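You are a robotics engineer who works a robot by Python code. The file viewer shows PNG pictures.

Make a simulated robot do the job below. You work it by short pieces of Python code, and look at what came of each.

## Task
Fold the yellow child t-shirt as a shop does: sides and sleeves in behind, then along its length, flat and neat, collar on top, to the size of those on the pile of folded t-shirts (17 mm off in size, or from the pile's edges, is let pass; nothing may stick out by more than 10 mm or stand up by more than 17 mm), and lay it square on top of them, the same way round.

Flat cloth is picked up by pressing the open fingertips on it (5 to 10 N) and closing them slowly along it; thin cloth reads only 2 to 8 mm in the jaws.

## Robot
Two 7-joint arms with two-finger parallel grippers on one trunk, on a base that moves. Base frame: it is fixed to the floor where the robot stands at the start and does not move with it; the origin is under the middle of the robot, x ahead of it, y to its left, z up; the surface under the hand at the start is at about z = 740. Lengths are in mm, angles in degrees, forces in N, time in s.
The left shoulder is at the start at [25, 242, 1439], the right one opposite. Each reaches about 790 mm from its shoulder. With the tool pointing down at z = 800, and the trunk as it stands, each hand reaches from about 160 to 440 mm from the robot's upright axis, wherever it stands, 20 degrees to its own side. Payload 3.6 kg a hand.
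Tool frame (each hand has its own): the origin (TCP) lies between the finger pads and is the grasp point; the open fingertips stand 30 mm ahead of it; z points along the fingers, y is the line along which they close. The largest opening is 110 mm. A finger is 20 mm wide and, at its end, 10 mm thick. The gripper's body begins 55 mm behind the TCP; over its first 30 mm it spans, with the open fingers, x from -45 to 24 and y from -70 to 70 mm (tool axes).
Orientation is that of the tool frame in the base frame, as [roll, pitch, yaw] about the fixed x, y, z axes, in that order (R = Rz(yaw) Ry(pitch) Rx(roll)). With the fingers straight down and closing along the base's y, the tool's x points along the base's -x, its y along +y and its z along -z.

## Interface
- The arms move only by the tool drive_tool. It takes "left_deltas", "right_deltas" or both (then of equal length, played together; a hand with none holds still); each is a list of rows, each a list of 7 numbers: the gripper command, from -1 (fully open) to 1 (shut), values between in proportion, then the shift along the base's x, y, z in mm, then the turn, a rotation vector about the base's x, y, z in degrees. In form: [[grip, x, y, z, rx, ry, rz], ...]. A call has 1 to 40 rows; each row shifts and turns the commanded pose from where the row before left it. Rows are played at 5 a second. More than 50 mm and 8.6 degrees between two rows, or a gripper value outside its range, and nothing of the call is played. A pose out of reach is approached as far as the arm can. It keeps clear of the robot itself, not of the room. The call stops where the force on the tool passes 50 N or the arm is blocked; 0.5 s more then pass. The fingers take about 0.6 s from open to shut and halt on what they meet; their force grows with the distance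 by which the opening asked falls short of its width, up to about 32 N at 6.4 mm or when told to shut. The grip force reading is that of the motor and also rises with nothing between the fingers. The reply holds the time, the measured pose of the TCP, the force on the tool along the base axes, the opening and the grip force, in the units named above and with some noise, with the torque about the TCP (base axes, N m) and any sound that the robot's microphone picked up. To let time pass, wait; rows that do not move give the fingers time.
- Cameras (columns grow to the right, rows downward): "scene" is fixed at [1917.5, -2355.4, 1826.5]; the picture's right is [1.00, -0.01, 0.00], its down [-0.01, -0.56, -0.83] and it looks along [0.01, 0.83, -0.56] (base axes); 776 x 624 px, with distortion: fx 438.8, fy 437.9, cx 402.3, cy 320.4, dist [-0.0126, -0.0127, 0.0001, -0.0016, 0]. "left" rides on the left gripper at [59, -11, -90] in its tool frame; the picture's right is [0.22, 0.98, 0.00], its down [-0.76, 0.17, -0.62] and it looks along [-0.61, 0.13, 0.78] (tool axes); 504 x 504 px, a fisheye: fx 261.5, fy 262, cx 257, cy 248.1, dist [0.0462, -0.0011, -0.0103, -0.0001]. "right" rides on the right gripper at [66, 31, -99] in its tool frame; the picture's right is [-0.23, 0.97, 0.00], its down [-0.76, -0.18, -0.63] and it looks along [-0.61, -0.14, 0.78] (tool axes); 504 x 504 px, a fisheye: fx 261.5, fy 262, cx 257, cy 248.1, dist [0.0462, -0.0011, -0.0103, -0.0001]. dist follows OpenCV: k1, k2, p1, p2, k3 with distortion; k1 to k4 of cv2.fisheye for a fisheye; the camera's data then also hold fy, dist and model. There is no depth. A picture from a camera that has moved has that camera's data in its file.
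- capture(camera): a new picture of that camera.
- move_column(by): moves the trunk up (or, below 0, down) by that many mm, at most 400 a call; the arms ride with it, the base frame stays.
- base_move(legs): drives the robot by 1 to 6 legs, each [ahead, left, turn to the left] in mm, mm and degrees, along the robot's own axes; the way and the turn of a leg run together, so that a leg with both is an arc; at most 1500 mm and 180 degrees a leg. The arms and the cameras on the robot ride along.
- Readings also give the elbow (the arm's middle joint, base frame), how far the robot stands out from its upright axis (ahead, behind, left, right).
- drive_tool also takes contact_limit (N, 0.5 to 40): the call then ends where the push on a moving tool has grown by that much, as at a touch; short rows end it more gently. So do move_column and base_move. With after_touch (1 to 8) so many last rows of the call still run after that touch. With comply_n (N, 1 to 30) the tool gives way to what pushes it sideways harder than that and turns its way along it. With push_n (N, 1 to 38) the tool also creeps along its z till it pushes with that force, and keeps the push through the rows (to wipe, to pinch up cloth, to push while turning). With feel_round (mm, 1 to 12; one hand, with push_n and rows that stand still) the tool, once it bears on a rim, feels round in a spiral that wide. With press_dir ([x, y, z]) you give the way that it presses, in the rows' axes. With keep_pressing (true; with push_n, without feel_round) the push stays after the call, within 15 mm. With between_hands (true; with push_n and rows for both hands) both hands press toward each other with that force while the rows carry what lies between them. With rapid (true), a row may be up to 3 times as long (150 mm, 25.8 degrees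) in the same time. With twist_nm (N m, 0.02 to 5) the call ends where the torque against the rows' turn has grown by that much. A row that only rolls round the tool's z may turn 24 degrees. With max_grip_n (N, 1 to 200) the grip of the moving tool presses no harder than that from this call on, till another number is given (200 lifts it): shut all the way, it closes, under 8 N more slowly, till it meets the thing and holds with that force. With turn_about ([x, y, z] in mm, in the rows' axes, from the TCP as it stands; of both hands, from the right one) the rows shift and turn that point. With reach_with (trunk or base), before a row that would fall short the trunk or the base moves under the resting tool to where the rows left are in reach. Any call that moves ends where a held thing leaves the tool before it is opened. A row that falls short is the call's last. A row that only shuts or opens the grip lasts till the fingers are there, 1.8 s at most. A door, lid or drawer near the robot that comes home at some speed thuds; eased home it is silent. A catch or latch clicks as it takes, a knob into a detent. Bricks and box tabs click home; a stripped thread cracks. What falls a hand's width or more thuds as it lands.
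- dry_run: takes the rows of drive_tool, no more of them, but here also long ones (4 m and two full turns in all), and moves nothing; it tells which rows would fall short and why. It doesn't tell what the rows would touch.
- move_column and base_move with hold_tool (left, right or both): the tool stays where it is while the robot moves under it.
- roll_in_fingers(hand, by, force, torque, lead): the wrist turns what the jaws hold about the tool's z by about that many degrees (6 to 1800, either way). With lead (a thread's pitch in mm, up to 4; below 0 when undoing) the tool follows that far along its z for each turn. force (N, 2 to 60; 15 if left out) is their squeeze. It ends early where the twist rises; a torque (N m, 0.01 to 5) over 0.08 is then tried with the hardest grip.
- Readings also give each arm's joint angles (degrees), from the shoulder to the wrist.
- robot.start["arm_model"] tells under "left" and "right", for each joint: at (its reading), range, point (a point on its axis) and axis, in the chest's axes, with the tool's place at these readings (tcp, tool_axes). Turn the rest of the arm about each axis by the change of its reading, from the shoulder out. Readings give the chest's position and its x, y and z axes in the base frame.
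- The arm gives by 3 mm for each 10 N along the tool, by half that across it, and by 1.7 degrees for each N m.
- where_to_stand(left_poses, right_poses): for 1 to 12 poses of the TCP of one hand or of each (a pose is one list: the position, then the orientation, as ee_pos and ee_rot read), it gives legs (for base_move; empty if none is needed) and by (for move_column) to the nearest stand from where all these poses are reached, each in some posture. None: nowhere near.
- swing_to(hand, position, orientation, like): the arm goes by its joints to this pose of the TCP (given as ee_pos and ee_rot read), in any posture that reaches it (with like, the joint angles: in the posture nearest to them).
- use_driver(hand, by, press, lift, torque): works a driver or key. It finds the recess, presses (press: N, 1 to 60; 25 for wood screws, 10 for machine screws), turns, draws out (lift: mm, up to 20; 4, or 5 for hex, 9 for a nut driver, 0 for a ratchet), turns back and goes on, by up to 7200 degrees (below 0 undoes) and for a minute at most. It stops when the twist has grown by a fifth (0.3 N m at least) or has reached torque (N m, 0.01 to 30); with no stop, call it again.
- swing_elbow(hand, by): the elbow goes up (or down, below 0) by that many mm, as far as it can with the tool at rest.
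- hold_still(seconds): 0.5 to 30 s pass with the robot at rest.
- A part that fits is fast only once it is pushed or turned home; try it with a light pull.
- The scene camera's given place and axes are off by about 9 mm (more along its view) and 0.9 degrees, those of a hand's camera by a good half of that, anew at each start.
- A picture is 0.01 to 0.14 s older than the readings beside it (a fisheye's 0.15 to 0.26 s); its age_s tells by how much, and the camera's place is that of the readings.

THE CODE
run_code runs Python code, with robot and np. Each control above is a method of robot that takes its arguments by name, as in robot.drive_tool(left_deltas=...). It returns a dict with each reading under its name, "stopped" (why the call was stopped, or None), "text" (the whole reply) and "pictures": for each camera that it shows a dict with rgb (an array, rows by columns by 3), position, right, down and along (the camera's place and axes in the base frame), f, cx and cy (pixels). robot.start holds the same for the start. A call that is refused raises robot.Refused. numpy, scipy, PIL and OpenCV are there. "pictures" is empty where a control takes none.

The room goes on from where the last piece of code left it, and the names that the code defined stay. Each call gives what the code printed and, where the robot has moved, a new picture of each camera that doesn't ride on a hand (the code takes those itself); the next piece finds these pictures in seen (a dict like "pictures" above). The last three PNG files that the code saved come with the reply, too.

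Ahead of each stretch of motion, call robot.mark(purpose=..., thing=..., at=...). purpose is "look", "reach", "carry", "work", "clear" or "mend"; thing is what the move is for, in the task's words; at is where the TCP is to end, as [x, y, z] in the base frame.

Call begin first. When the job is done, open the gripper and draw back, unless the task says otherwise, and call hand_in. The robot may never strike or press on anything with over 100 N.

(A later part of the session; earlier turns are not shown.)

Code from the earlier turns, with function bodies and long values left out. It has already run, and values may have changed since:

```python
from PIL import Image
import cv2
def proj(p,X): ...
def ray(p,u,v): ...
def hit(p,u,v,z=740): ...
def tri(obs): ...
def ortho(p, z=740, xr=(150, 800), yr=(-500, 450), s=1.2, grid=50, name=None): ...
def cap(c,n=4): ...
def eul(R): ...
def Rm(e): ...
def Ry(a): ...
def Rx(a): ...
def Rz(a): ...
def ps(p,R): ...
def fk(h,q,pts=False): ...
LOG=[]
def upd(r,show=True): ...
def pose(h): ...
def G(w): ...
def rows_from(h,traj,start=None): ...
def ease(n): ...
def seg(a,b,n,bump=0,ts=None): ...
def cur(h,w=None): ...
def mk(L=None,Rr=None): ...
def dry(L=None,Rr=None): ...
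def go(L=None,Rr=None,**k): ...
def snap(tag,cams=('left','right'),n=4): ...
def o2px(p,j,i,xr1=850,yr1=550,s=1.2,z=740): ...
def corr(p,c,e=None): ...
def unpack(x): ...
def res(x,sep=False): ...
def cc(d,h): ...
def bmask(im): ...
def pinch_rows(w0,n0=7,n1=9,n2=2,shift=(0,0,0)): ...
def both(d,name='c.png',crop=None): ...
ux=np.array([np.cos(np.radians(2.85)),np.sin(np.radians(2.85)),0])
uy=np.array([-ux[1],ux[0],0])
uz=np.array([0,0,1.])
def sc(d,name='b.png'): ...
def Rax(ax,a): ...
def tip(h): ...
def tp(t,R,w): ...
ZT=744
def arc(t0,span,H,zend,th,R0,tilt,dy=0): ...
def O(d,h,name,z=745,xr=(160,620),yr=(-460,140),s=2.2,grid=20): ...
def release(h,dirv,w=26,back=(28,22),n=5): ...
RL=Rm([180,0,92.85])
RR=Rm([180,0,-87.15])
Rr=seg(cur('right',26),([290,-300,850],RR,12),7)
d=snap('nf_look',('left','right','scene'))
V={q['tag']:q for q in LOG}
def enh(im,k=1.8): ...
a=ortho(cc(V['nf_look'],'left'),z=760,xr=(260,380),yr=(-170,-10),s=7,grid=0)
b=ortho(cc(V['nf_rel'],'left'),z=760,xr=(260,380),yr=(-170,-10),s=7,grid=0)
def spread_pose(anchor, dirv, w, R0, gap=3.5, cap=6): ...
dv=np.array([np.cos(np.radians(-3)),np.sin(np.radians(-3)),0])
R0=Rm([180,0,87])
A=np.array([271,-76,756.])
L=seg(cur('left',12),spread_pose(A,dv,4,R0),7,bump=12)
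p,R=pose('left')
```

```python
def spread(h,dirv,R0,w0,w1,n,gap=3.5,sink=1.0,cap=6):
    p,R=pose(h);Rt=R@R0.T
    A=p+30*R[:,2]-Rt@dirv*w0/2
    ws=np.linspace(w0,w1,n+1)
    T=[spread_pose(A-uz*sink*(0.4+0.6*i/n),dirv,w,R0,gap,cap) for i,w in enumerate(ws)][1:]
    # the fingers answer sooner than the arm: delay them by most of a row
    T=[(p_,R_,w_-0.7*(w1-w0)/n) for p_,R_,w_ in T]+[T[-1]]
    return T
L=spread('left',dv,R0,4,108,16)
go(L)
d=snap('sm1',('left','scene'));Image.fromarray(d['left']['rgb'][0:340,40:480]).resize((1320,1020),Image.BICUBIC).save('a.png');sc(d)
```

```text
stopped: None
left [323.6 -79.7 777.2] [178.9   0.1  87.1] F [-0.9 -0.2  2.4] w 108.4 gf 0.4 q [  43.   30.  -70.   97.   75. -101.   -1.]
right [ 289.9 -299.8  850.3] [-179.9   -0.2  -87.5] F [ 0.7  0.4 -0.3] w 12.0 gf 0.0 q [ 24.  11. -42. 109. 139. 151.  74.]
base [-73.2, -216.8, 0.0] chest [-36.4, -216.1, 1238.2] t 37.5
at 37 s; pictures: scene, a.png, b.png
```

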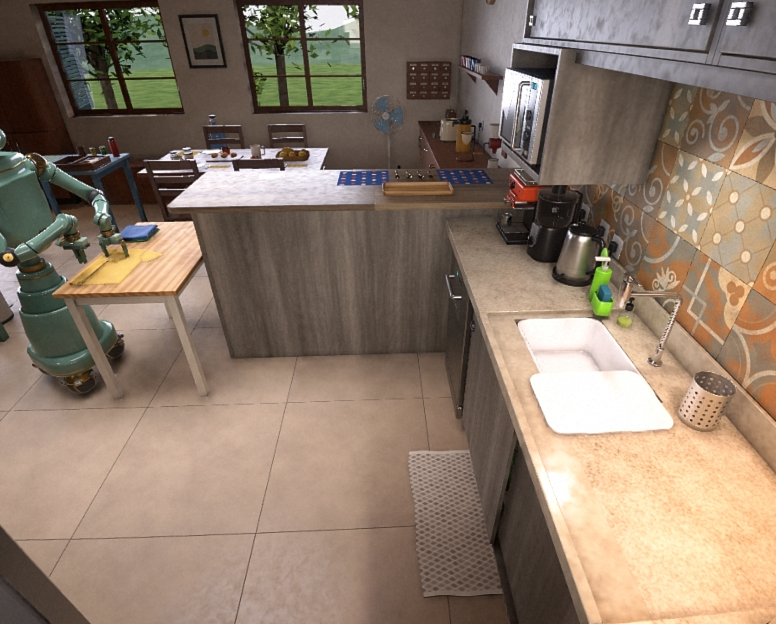

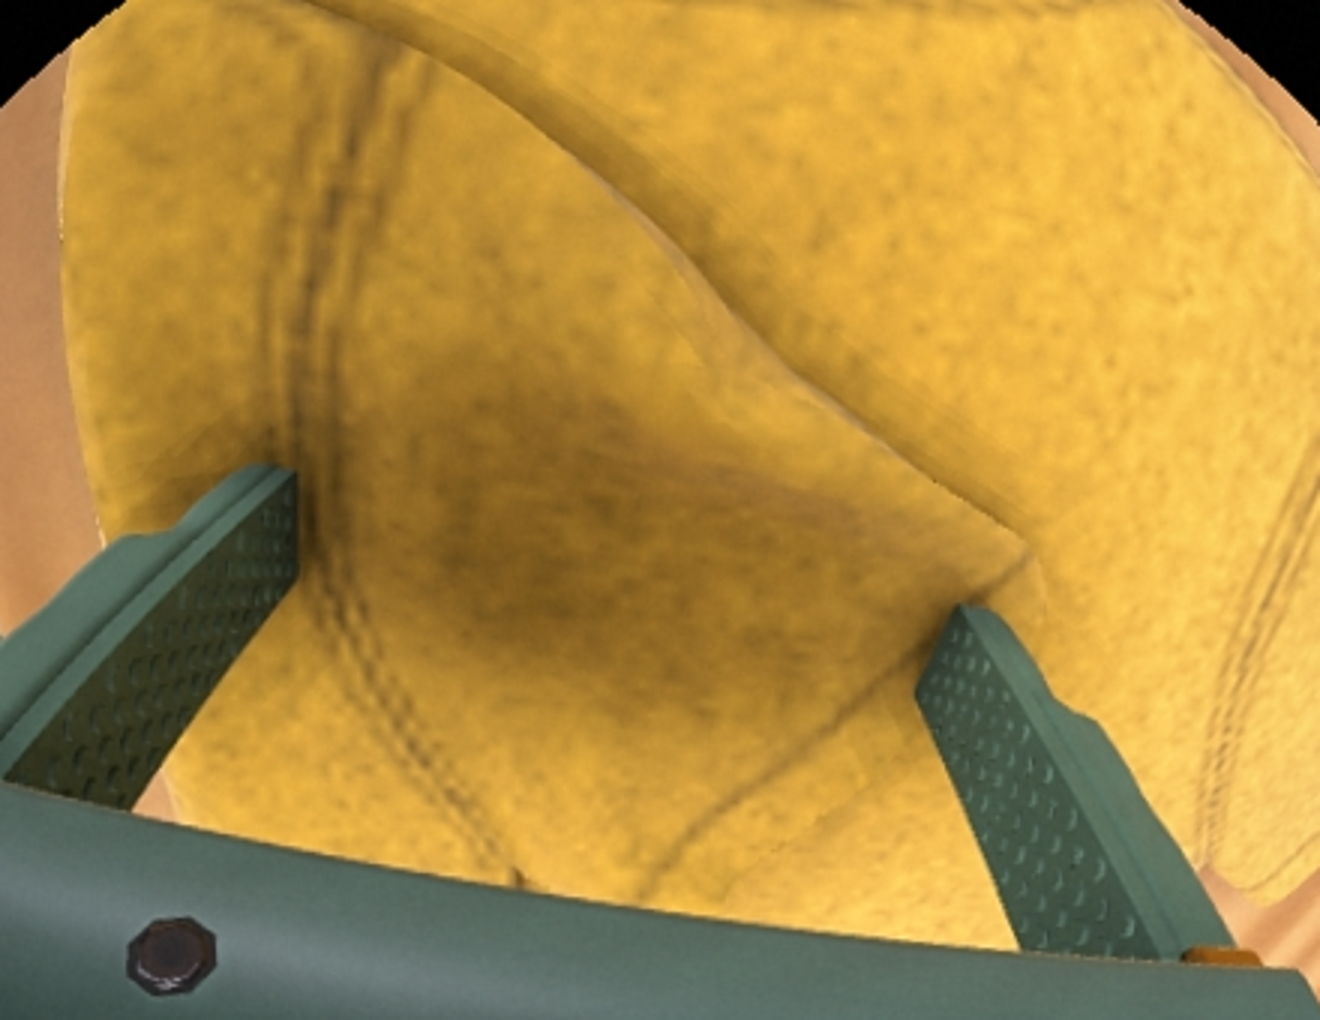

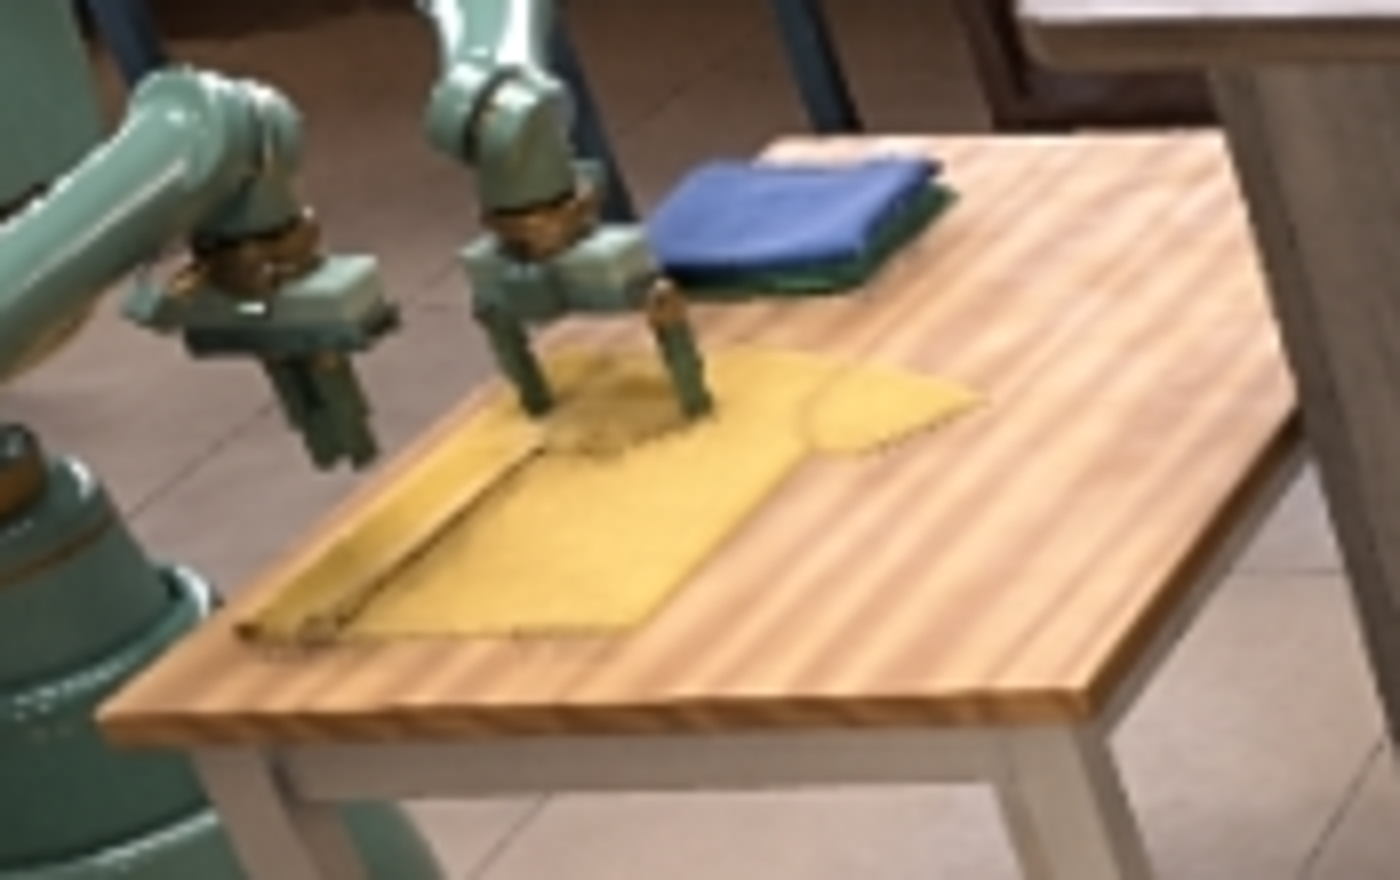

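```python
RLs=Rm([180,0,92.85-20])
L=seg(cur('left'),([553,-38,800],RLs,30),6);Rr=seg(cur('right'),([475,-377,800],RR,32),6)
L+= [([553,-38,773],RLs,30)];Rr+=[([475,-377,773],RR,32)]
dry(L,Rr)
RLe=Rax(uy,-40)@Rm([180,0,92.85+20]);RRe=Rax(uy,-40)@RR
lp=[ps([553,-38,773],RLs),ps(*tp([275,-45,758],RLe,0)[:2])];rp=[ps([475,-377,773],RR),ps(*tp([392,-380,758],RRe,0)[:2])]
print(robot.where_to_stand(left_poses=lp,right_poses=rp)['text'])
```

```text
left hand would fall short: row 6, 7 (row 6: the arm is stretched; short by 24.0 mm and 1.0 degrees; the last pose is in reach with the trunk moved by -150.0 mm; with reach_with the robot looks for a place from which the rows are in reach)
legs: []
by: -100.0
at 37 s; pictures: scene
```

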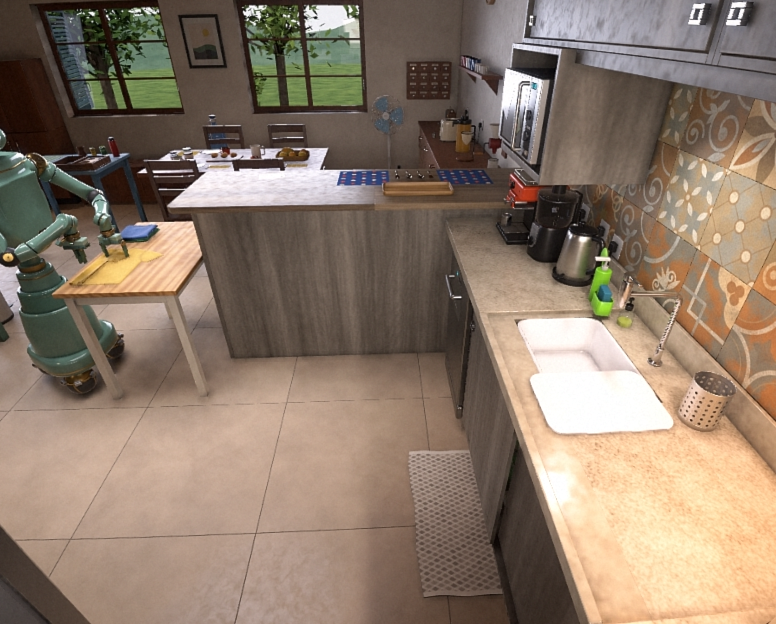

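```python
p,R=pose('left')
L=[(p+uz*12,R,108),(p+uz*34+ux*6,R,106)];L+=seg(L[-1],([548,-42,925],RLs,30),9,bump=10)
Rr=seg(cur('right',12),([475,-377,925],RR,30),11)
dry(L,Rr)
robot.mark(purpose='reach',thing='yellow t-shirt: far sleeve and hem corner',at=[548,-42,815])
go(L,Rr)
d=snap('ff_high');O(d,'left','a.png',z=746);O(d,'right','b.png',z=746)
r=upd(robot.move_column(by=-110))
d=snap('ff_low')
Image.fromarray(np.hstack([np.array(O(d,'left',None,xr=(460,620),yr=(-140,20),s=5)),np.array(O(d,'right',None,xr=(400,560),yr=(-440,-280),s=5))])).save('c.png')
```

```text
every row is in reach
stopped: None
left [548.6 -42.1 924.1] [179.6  -0.2  72.5] F [-0.3 -0.1 -0.1] w 29.7 gf 0.1 q [  74.   11.  -60.   43.   91. -109.  -47.]
right [ 475.1 -376.3  925.5] [-180.     0.3  -87.3] F [ 0.7  0.2 -0.2] w 30.0 gf 0.1 q [ 51.   8. -29.  75. 150. 145.  56.]
base [-73.2, -216.8, 0.0] chest [-36.2, -216.1, 1237.9] t 40.9
stopped: None
left [548.4 -41.6 815.5] [179.7  -0.1  72.5] F [-0.4  0.  -0.3] w 29.7 gf 0.1 q [  70.   15.  -48.   62.   90. -123.  -34.]
right [ 474.8 -376.4  816.3] [-179.9   -0.1  -87.3] F [ 0.6  0.2 -0.2] w 30.0 gf 0.1 q [ 50.   7. -23.  86. 127. 165.  38.]
base [-73.2, -216.8, 0.0] chest [-1.0, -216.3, 1128.0] t 42.8
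at 43 s; pictures: scene, a.png, b.png, c.png
```

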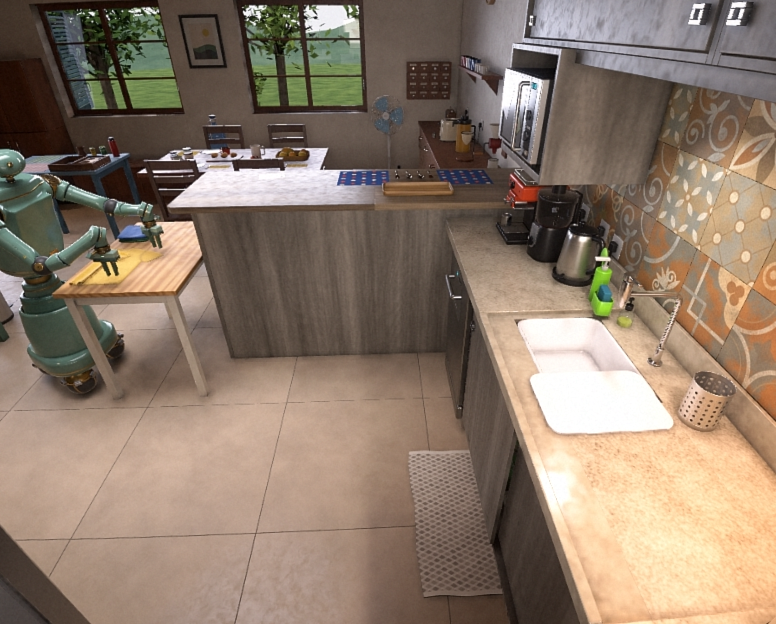

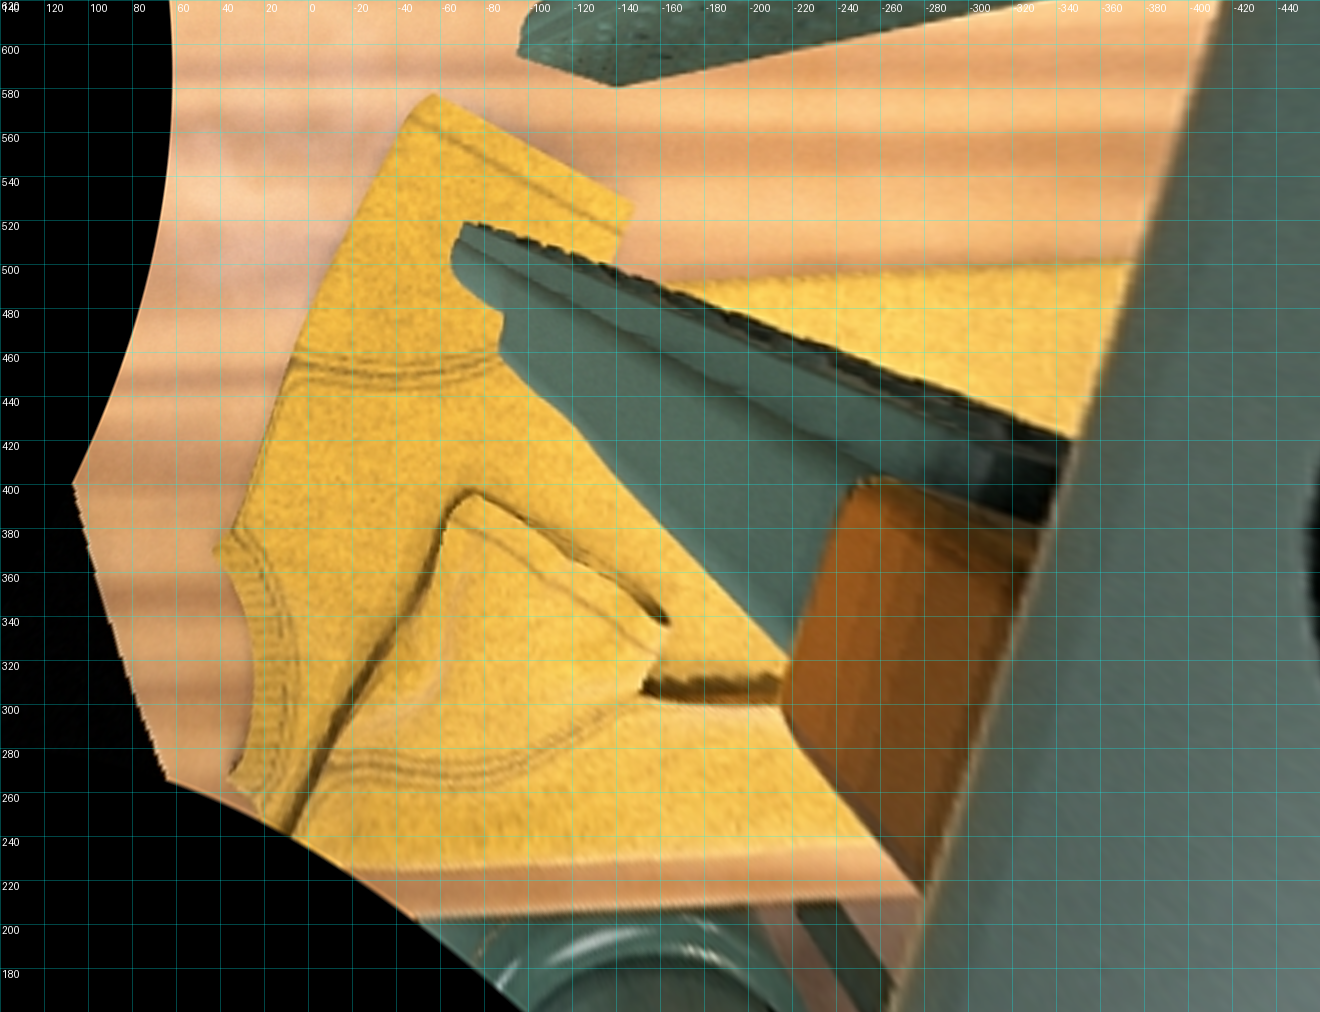

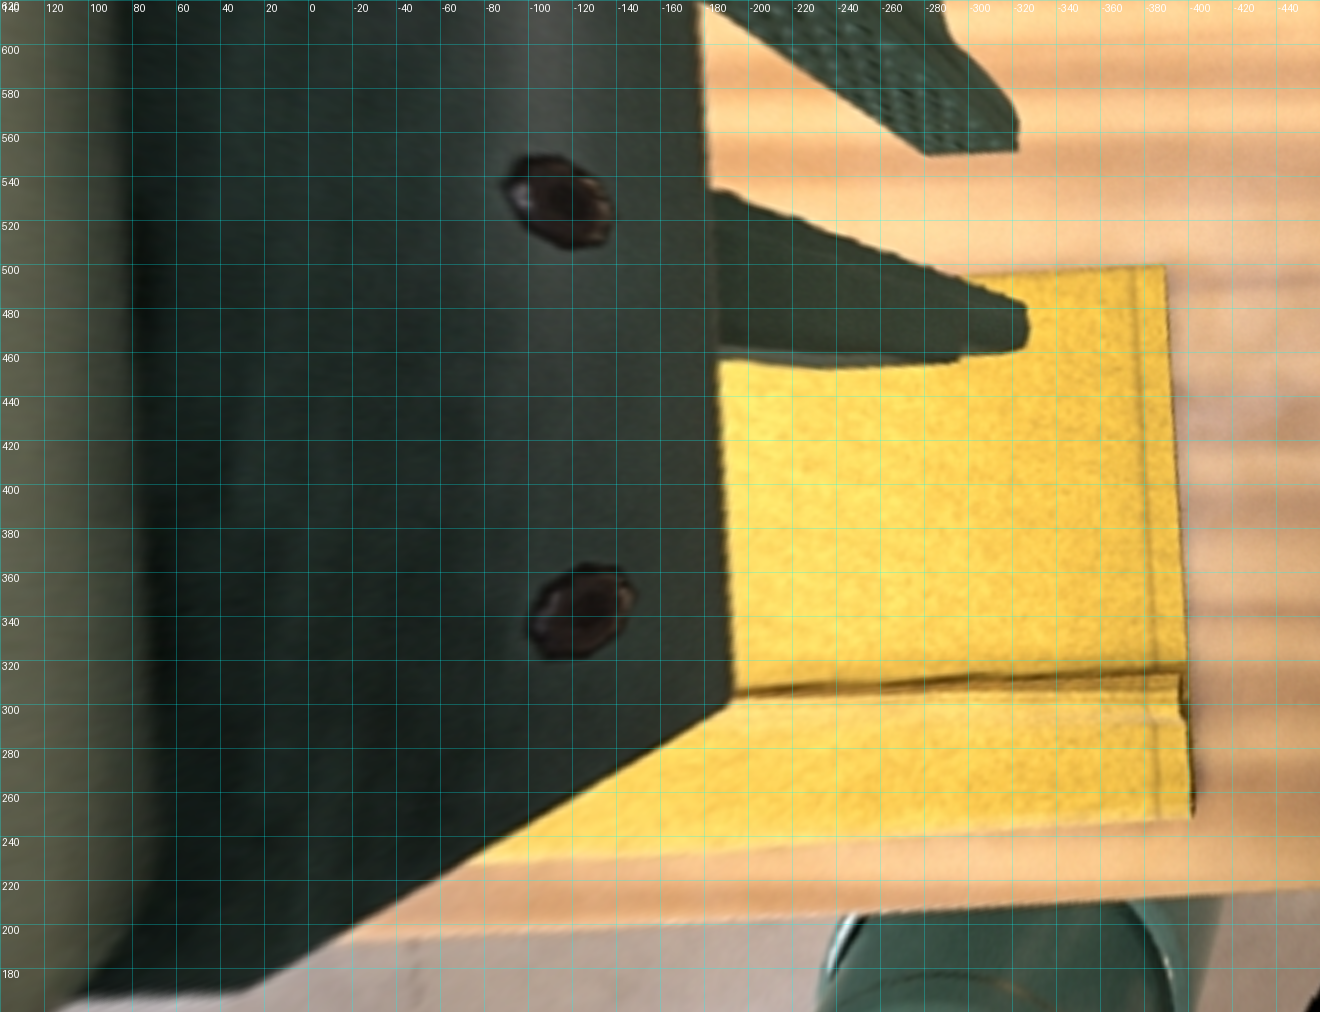

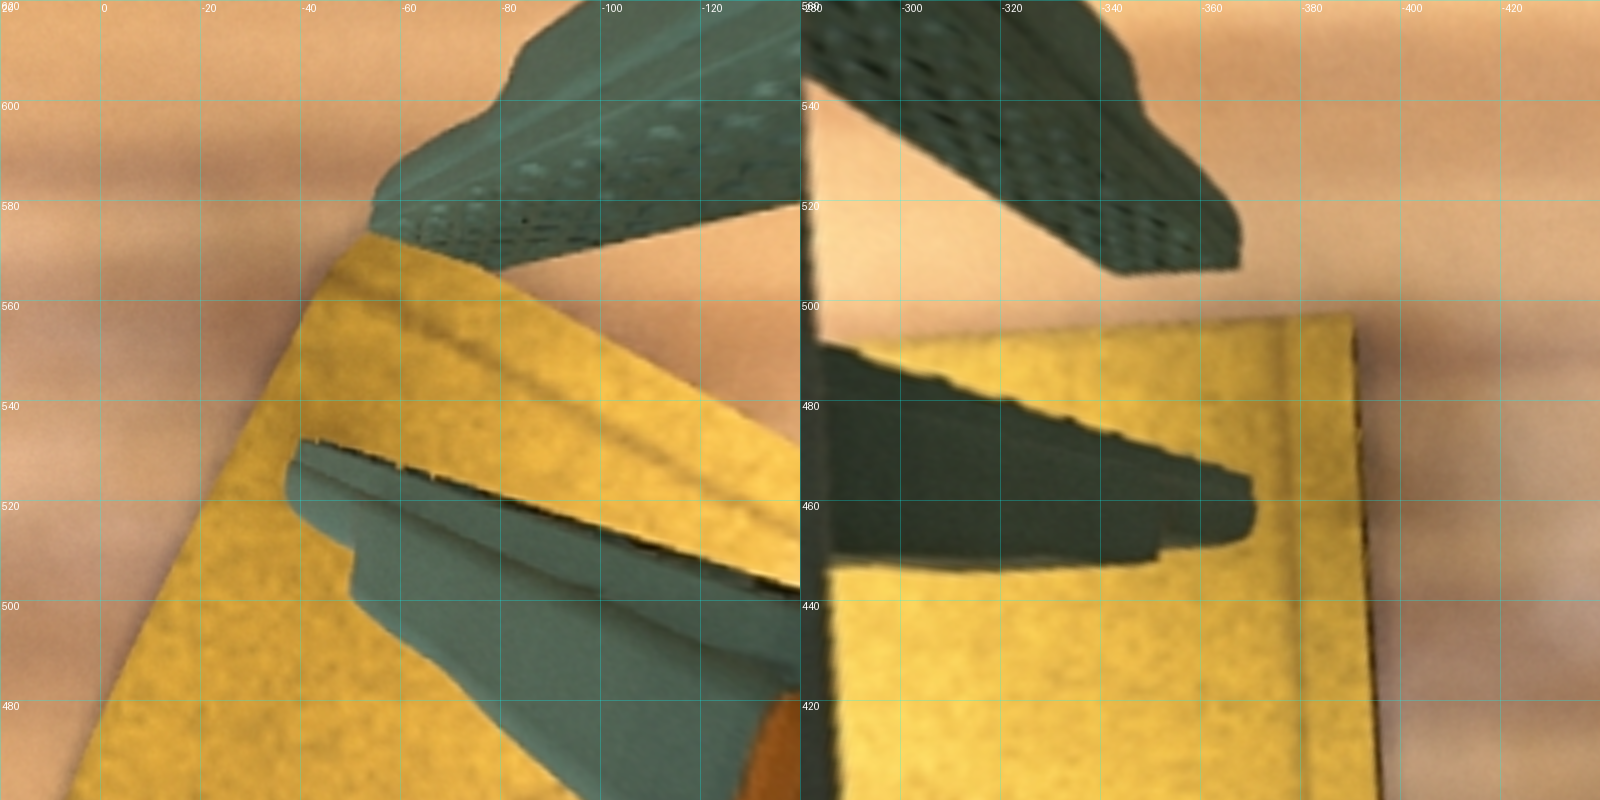

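```python
cdir=np.array([np.cos(np.radians(-17.15)),np.sin(np.radians(-17.15)),0])
robot.mark(purpose='reach',thing='yellow t-shirt: far sleeve and hem corner',at=[555,-48,774])
go(seg(cur('left',30),([555.3,-47.8,778.5],RLs,30),5),seg(cur('right',30),([476.5,-376,778.5],RR,27),5))
d=snap('pre2');both(d,'a.png',(80,330,130,380))
robot.mark(purpose='work',thing='yellow t-shirt: pinch far sleeve and hem corner',at=[543,-44,774])
r=upd(robot.drive_tool(left_deltas=pinch_rows(30,n0=5,shift=-13*cdir),right_deltas=pinch_rows(27,n0=5,shift=-11*ux),push_n=8))
d=snap('pinch2');both(d,'b.png',(80,330,130,380))
```

```text
stopped: None
left [555.5 -48.  777.1] [179.9  -0.1  73. ] F [-0.2 -0.1  0. ] w 29.7 gf 0.0 q [  69.   12.  -49.   53.   82. -114.  -42.]
right [ 477.1 -375.6  777.4] [179.7   0.1 -87. ] F [0.3 0.1 0. ] w 27.2 gf 0.2 q [ 45.  -0. -15.  82. 126. 151.  40.]
base [-73.2, -216.8, 0.0] chest [-0.1, -216.1, 1127.9] t 44.4
stopped: None
left [543.2 -44.4 775. ] [179.5  -0.2  73.3] F [ 2.3 -0.1  9.1] w 3.1 gf 31.7 q [  66.   14.  -48.   59.   83. -116.  -38.]
right [ 466.5 -376.5  773.8] [-179.9    0.1  -86.9] F [2.3 1.  7. ] w 4.5 gf 22.0 q [ 43.   0. -15.  85. 125. 152.  40.]
base [-73.2, -216.8, 0.0] chest [-1.1, -216.2, 1127.8] t 47.8
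at 48 s; pictures: scene, a.png, b.png
```

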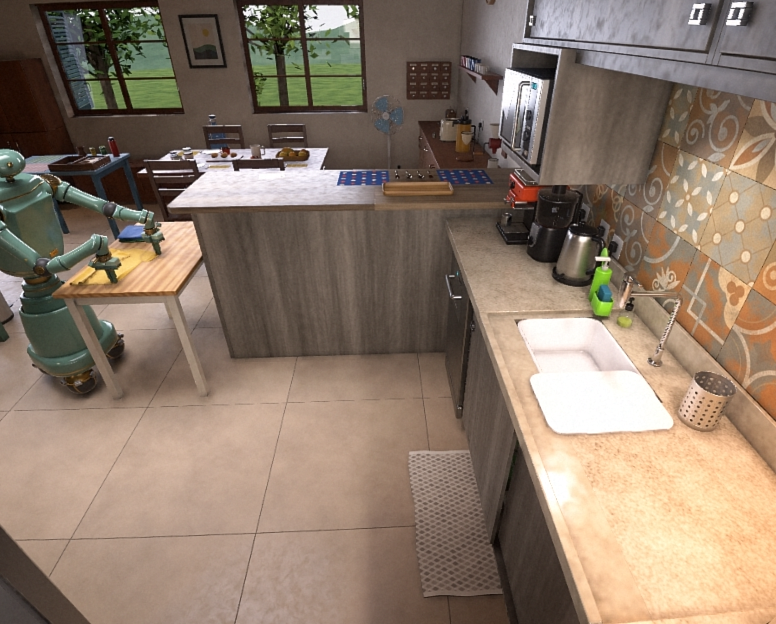

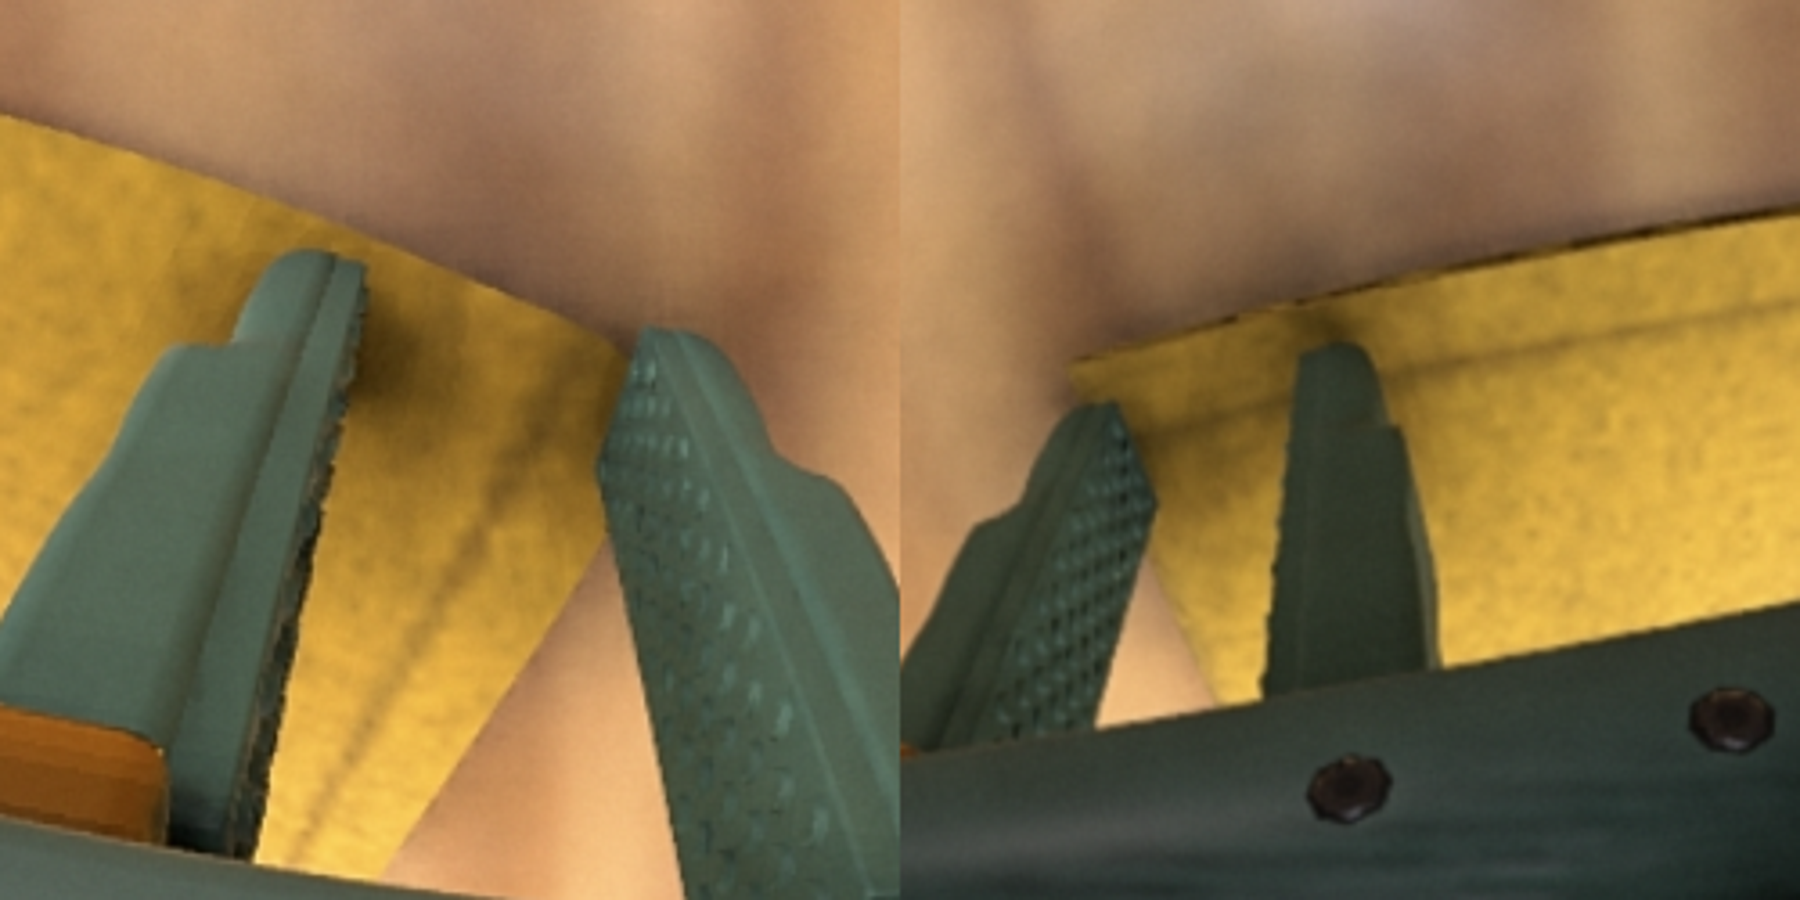

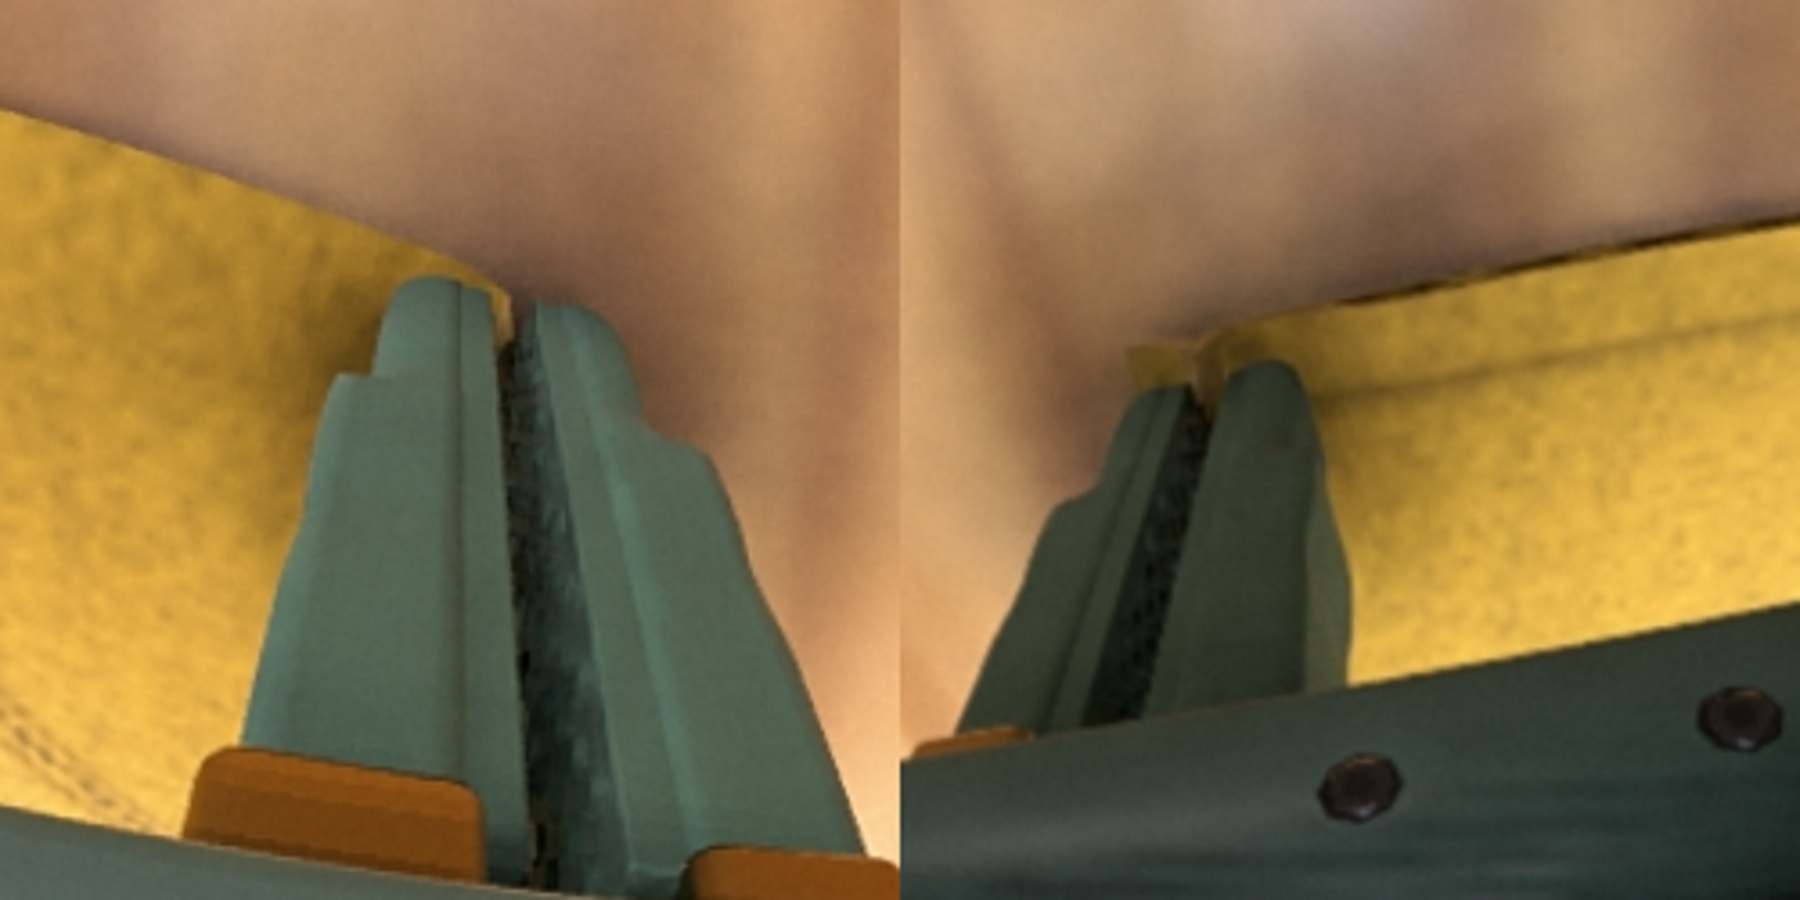

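```python
tl0,tr0=tip('left'),tip('right')
def arc2(t0,span,H,zend,th,Rf,dy=0):
    s=(1-np.cos(th))/2
    p=t0+ux*span*s+uy*dy*s;p[2]=t0[2]+(zend-t0[2])*s+H*np.sin(th)
    return tp(p,Rf(th/np.pi),0)
ths=np.radians(np.linspace(0,180,21)[1:])
fl=lambda t:Rax(uy,-40*t)@Rm([180,0,92.85-20+40*t]);fr=lambda t:Rax(uy,-40*t)@RR
AL=[arc2(tl0,-255,112,ZT+19,t,fl) for t in ths];AR=[arc2(tr0,-63,36,ZT+15,t,fr) for t in ths]
dry(AL,AR)
```

```text
left hand would fall short: row 15, 16, 17, 18 (row 15: joint 4 at its end (1 is at the shoulder); short by 9.0 mm and 1.0 degrees; another posture of the arm reaches the last pose; with reach_with the robot looks for a place from which the rows are in reach)
at 48 s; pictures: scene
```

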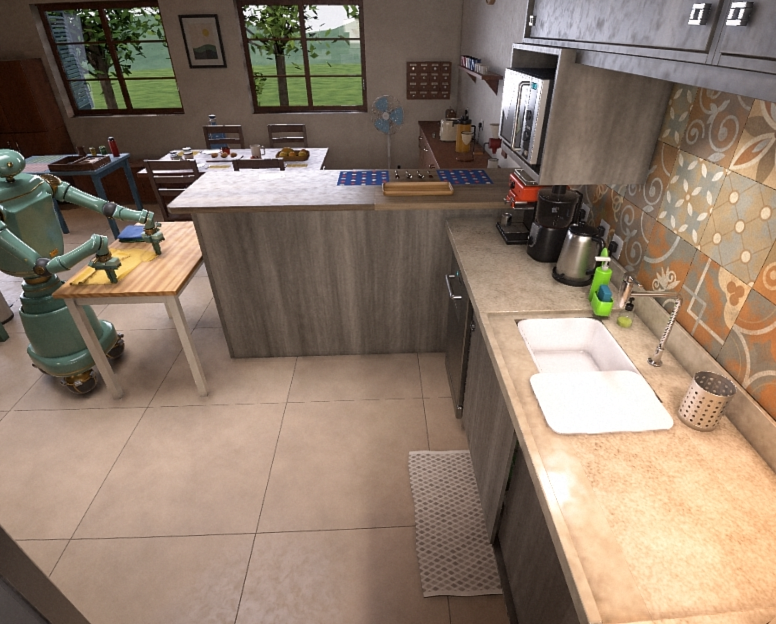

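```python
fl=lambda t:Rax(uy,-33*t**2)@Rm([180,0,92.85-20+40*t])
AL=[arc2(tl0,-255,112,ZT+19,t,fl) for t in ths]
t=robot.dry_run(**mk(AL,AR))['text'];print(t)
if t.startswith('every'):
    robot.mark(purpose='work',thing='yellow t-shirt: fold the far side and sleeve in',at=[float(v) for v in AL[-1][0]])
    go(AL,AR);print(tip('left'),tip('right'))
    d=snap('ff_end',('left','right','scene'));both(d,'a.png');sc(d)
    Image.fromarray(np.hstack([np.array(O(d,'left',None,z=751,xr=(220,460),yr=(-160,60),s=4)),np.array(O(d,'right',None,z=750,xr=(220,460),yr=(-440,-260),s=4))])).save('c.png')
```

```text
left hand would fall short: row 18 (row 18: joint 4 at its end (1 is at the shoulder); short by 19.0 mm and 4.0 degrees; another posture of the arm reaches the last pose; with reach_with the robot looks for a place from which the rows are in reach)
at 48 s; pictures: scene
```

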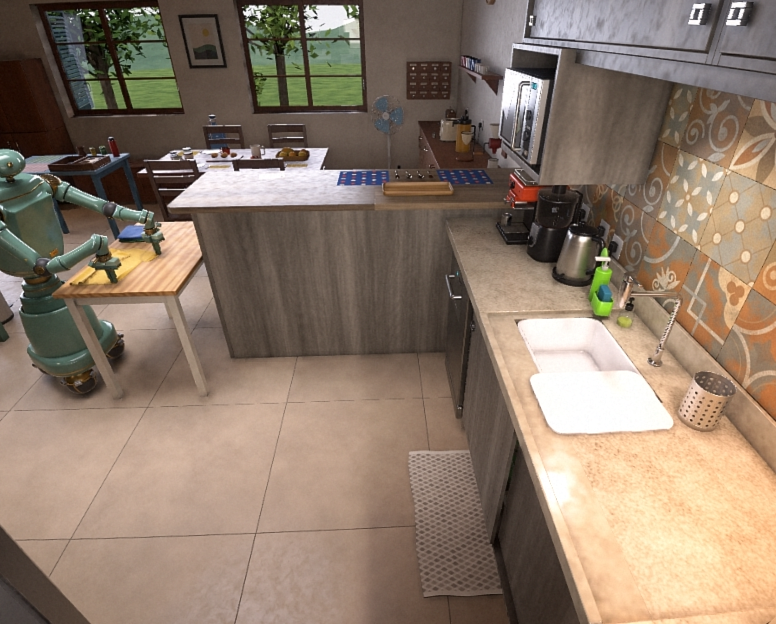

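```python
for T_,pw,H in [(28,2,112),(25,1,112),(25,2,112),(20,1,112),(30,3,105)]:
    fl=lambda t:Rax(uy,-T_*t**pw)@Rm([180,0,92.85-20+40*t])
    AL=[arc2(tl0,-255,H,ZT+19,t,fl) for t in ths]
    print(T_,pw,H,robot.dry_run(**mk(AL,AR))['text'][:150])
```

```text
28 2 112 every row is in reach
25 1 112 every row is in reach
25 2 112 every row is in reach
20 1 112 every row is in reach
30 3 105 every row is in reach
at 48 s; pictures: scene
```

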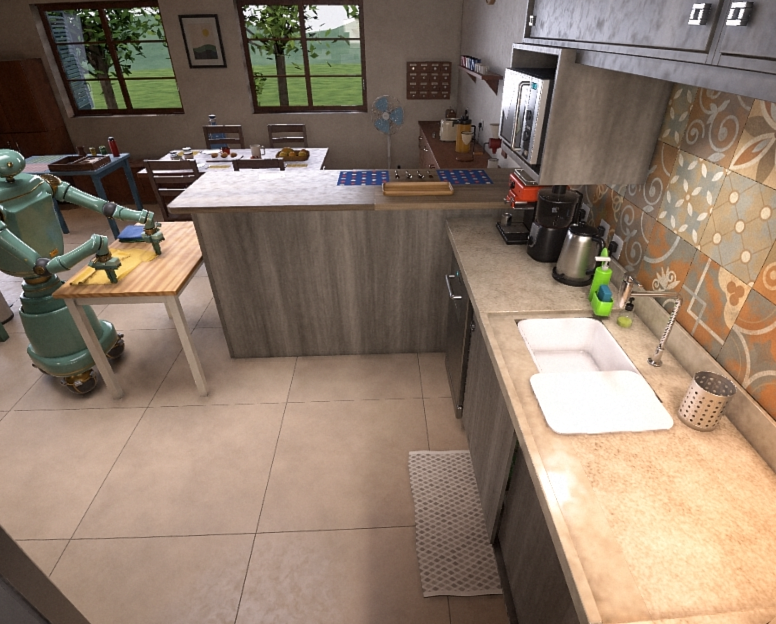

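```python
fl=lambda t:Rax(uy,-26*t**1.5)@Rm([180,0,92.85-20+40*t])
AL=[arc2(tl0,-255,112,ZT+19,t,fl) for t in ths]
t=robot.dry_run(**mk(AL,AR))['text'];print(t)
if t.startswith('every'):
    robot.mark(purpose='work',thing='yellow t-shirt: fold the far side and sleeve in',at=[float(v) for v in AL[-1][0]])
    go(AL,AR);print(tip('left'),tip('right'))
    d=snap('ff_end',('left','right','scene'));both(d,'a.png');sc(d)
    Image.fromarray(np.hstack([np.array(O(d,'left',None,z=751,xr=(220,460),yr=(-160,60),s=4)),np.array(O(d,'right',None,z=750,xr=(220,460),yr=(-440,-260),s=4))])).save('c.png')
```

```text
every row is in reach
stopped: None
left [276.5 -57.4 785.3] [155.7   8.6 110.7] F [-0.2  0.1  0.2] w 3.1 gf 31.9 q [  42.   44.  -74.  141.   59. -124.   56.]
right [ 384.5 -381.6  778. ] [-140.3    0.4  -87.4] F [0.4 0.8 0.8] w 4.5 gf 20.8 q [  3.  -4. -12. 126. 142.  94.  67.]
base [-73.2, -216.8, 0.0] chest [-1.0, -216.2, 1129.1] t 53.0
[289.5 -56.9 758.3] [ 403.6 -380.6  754.9]
at 53 s; pictures: scene, a.png, b.png, c.png
```

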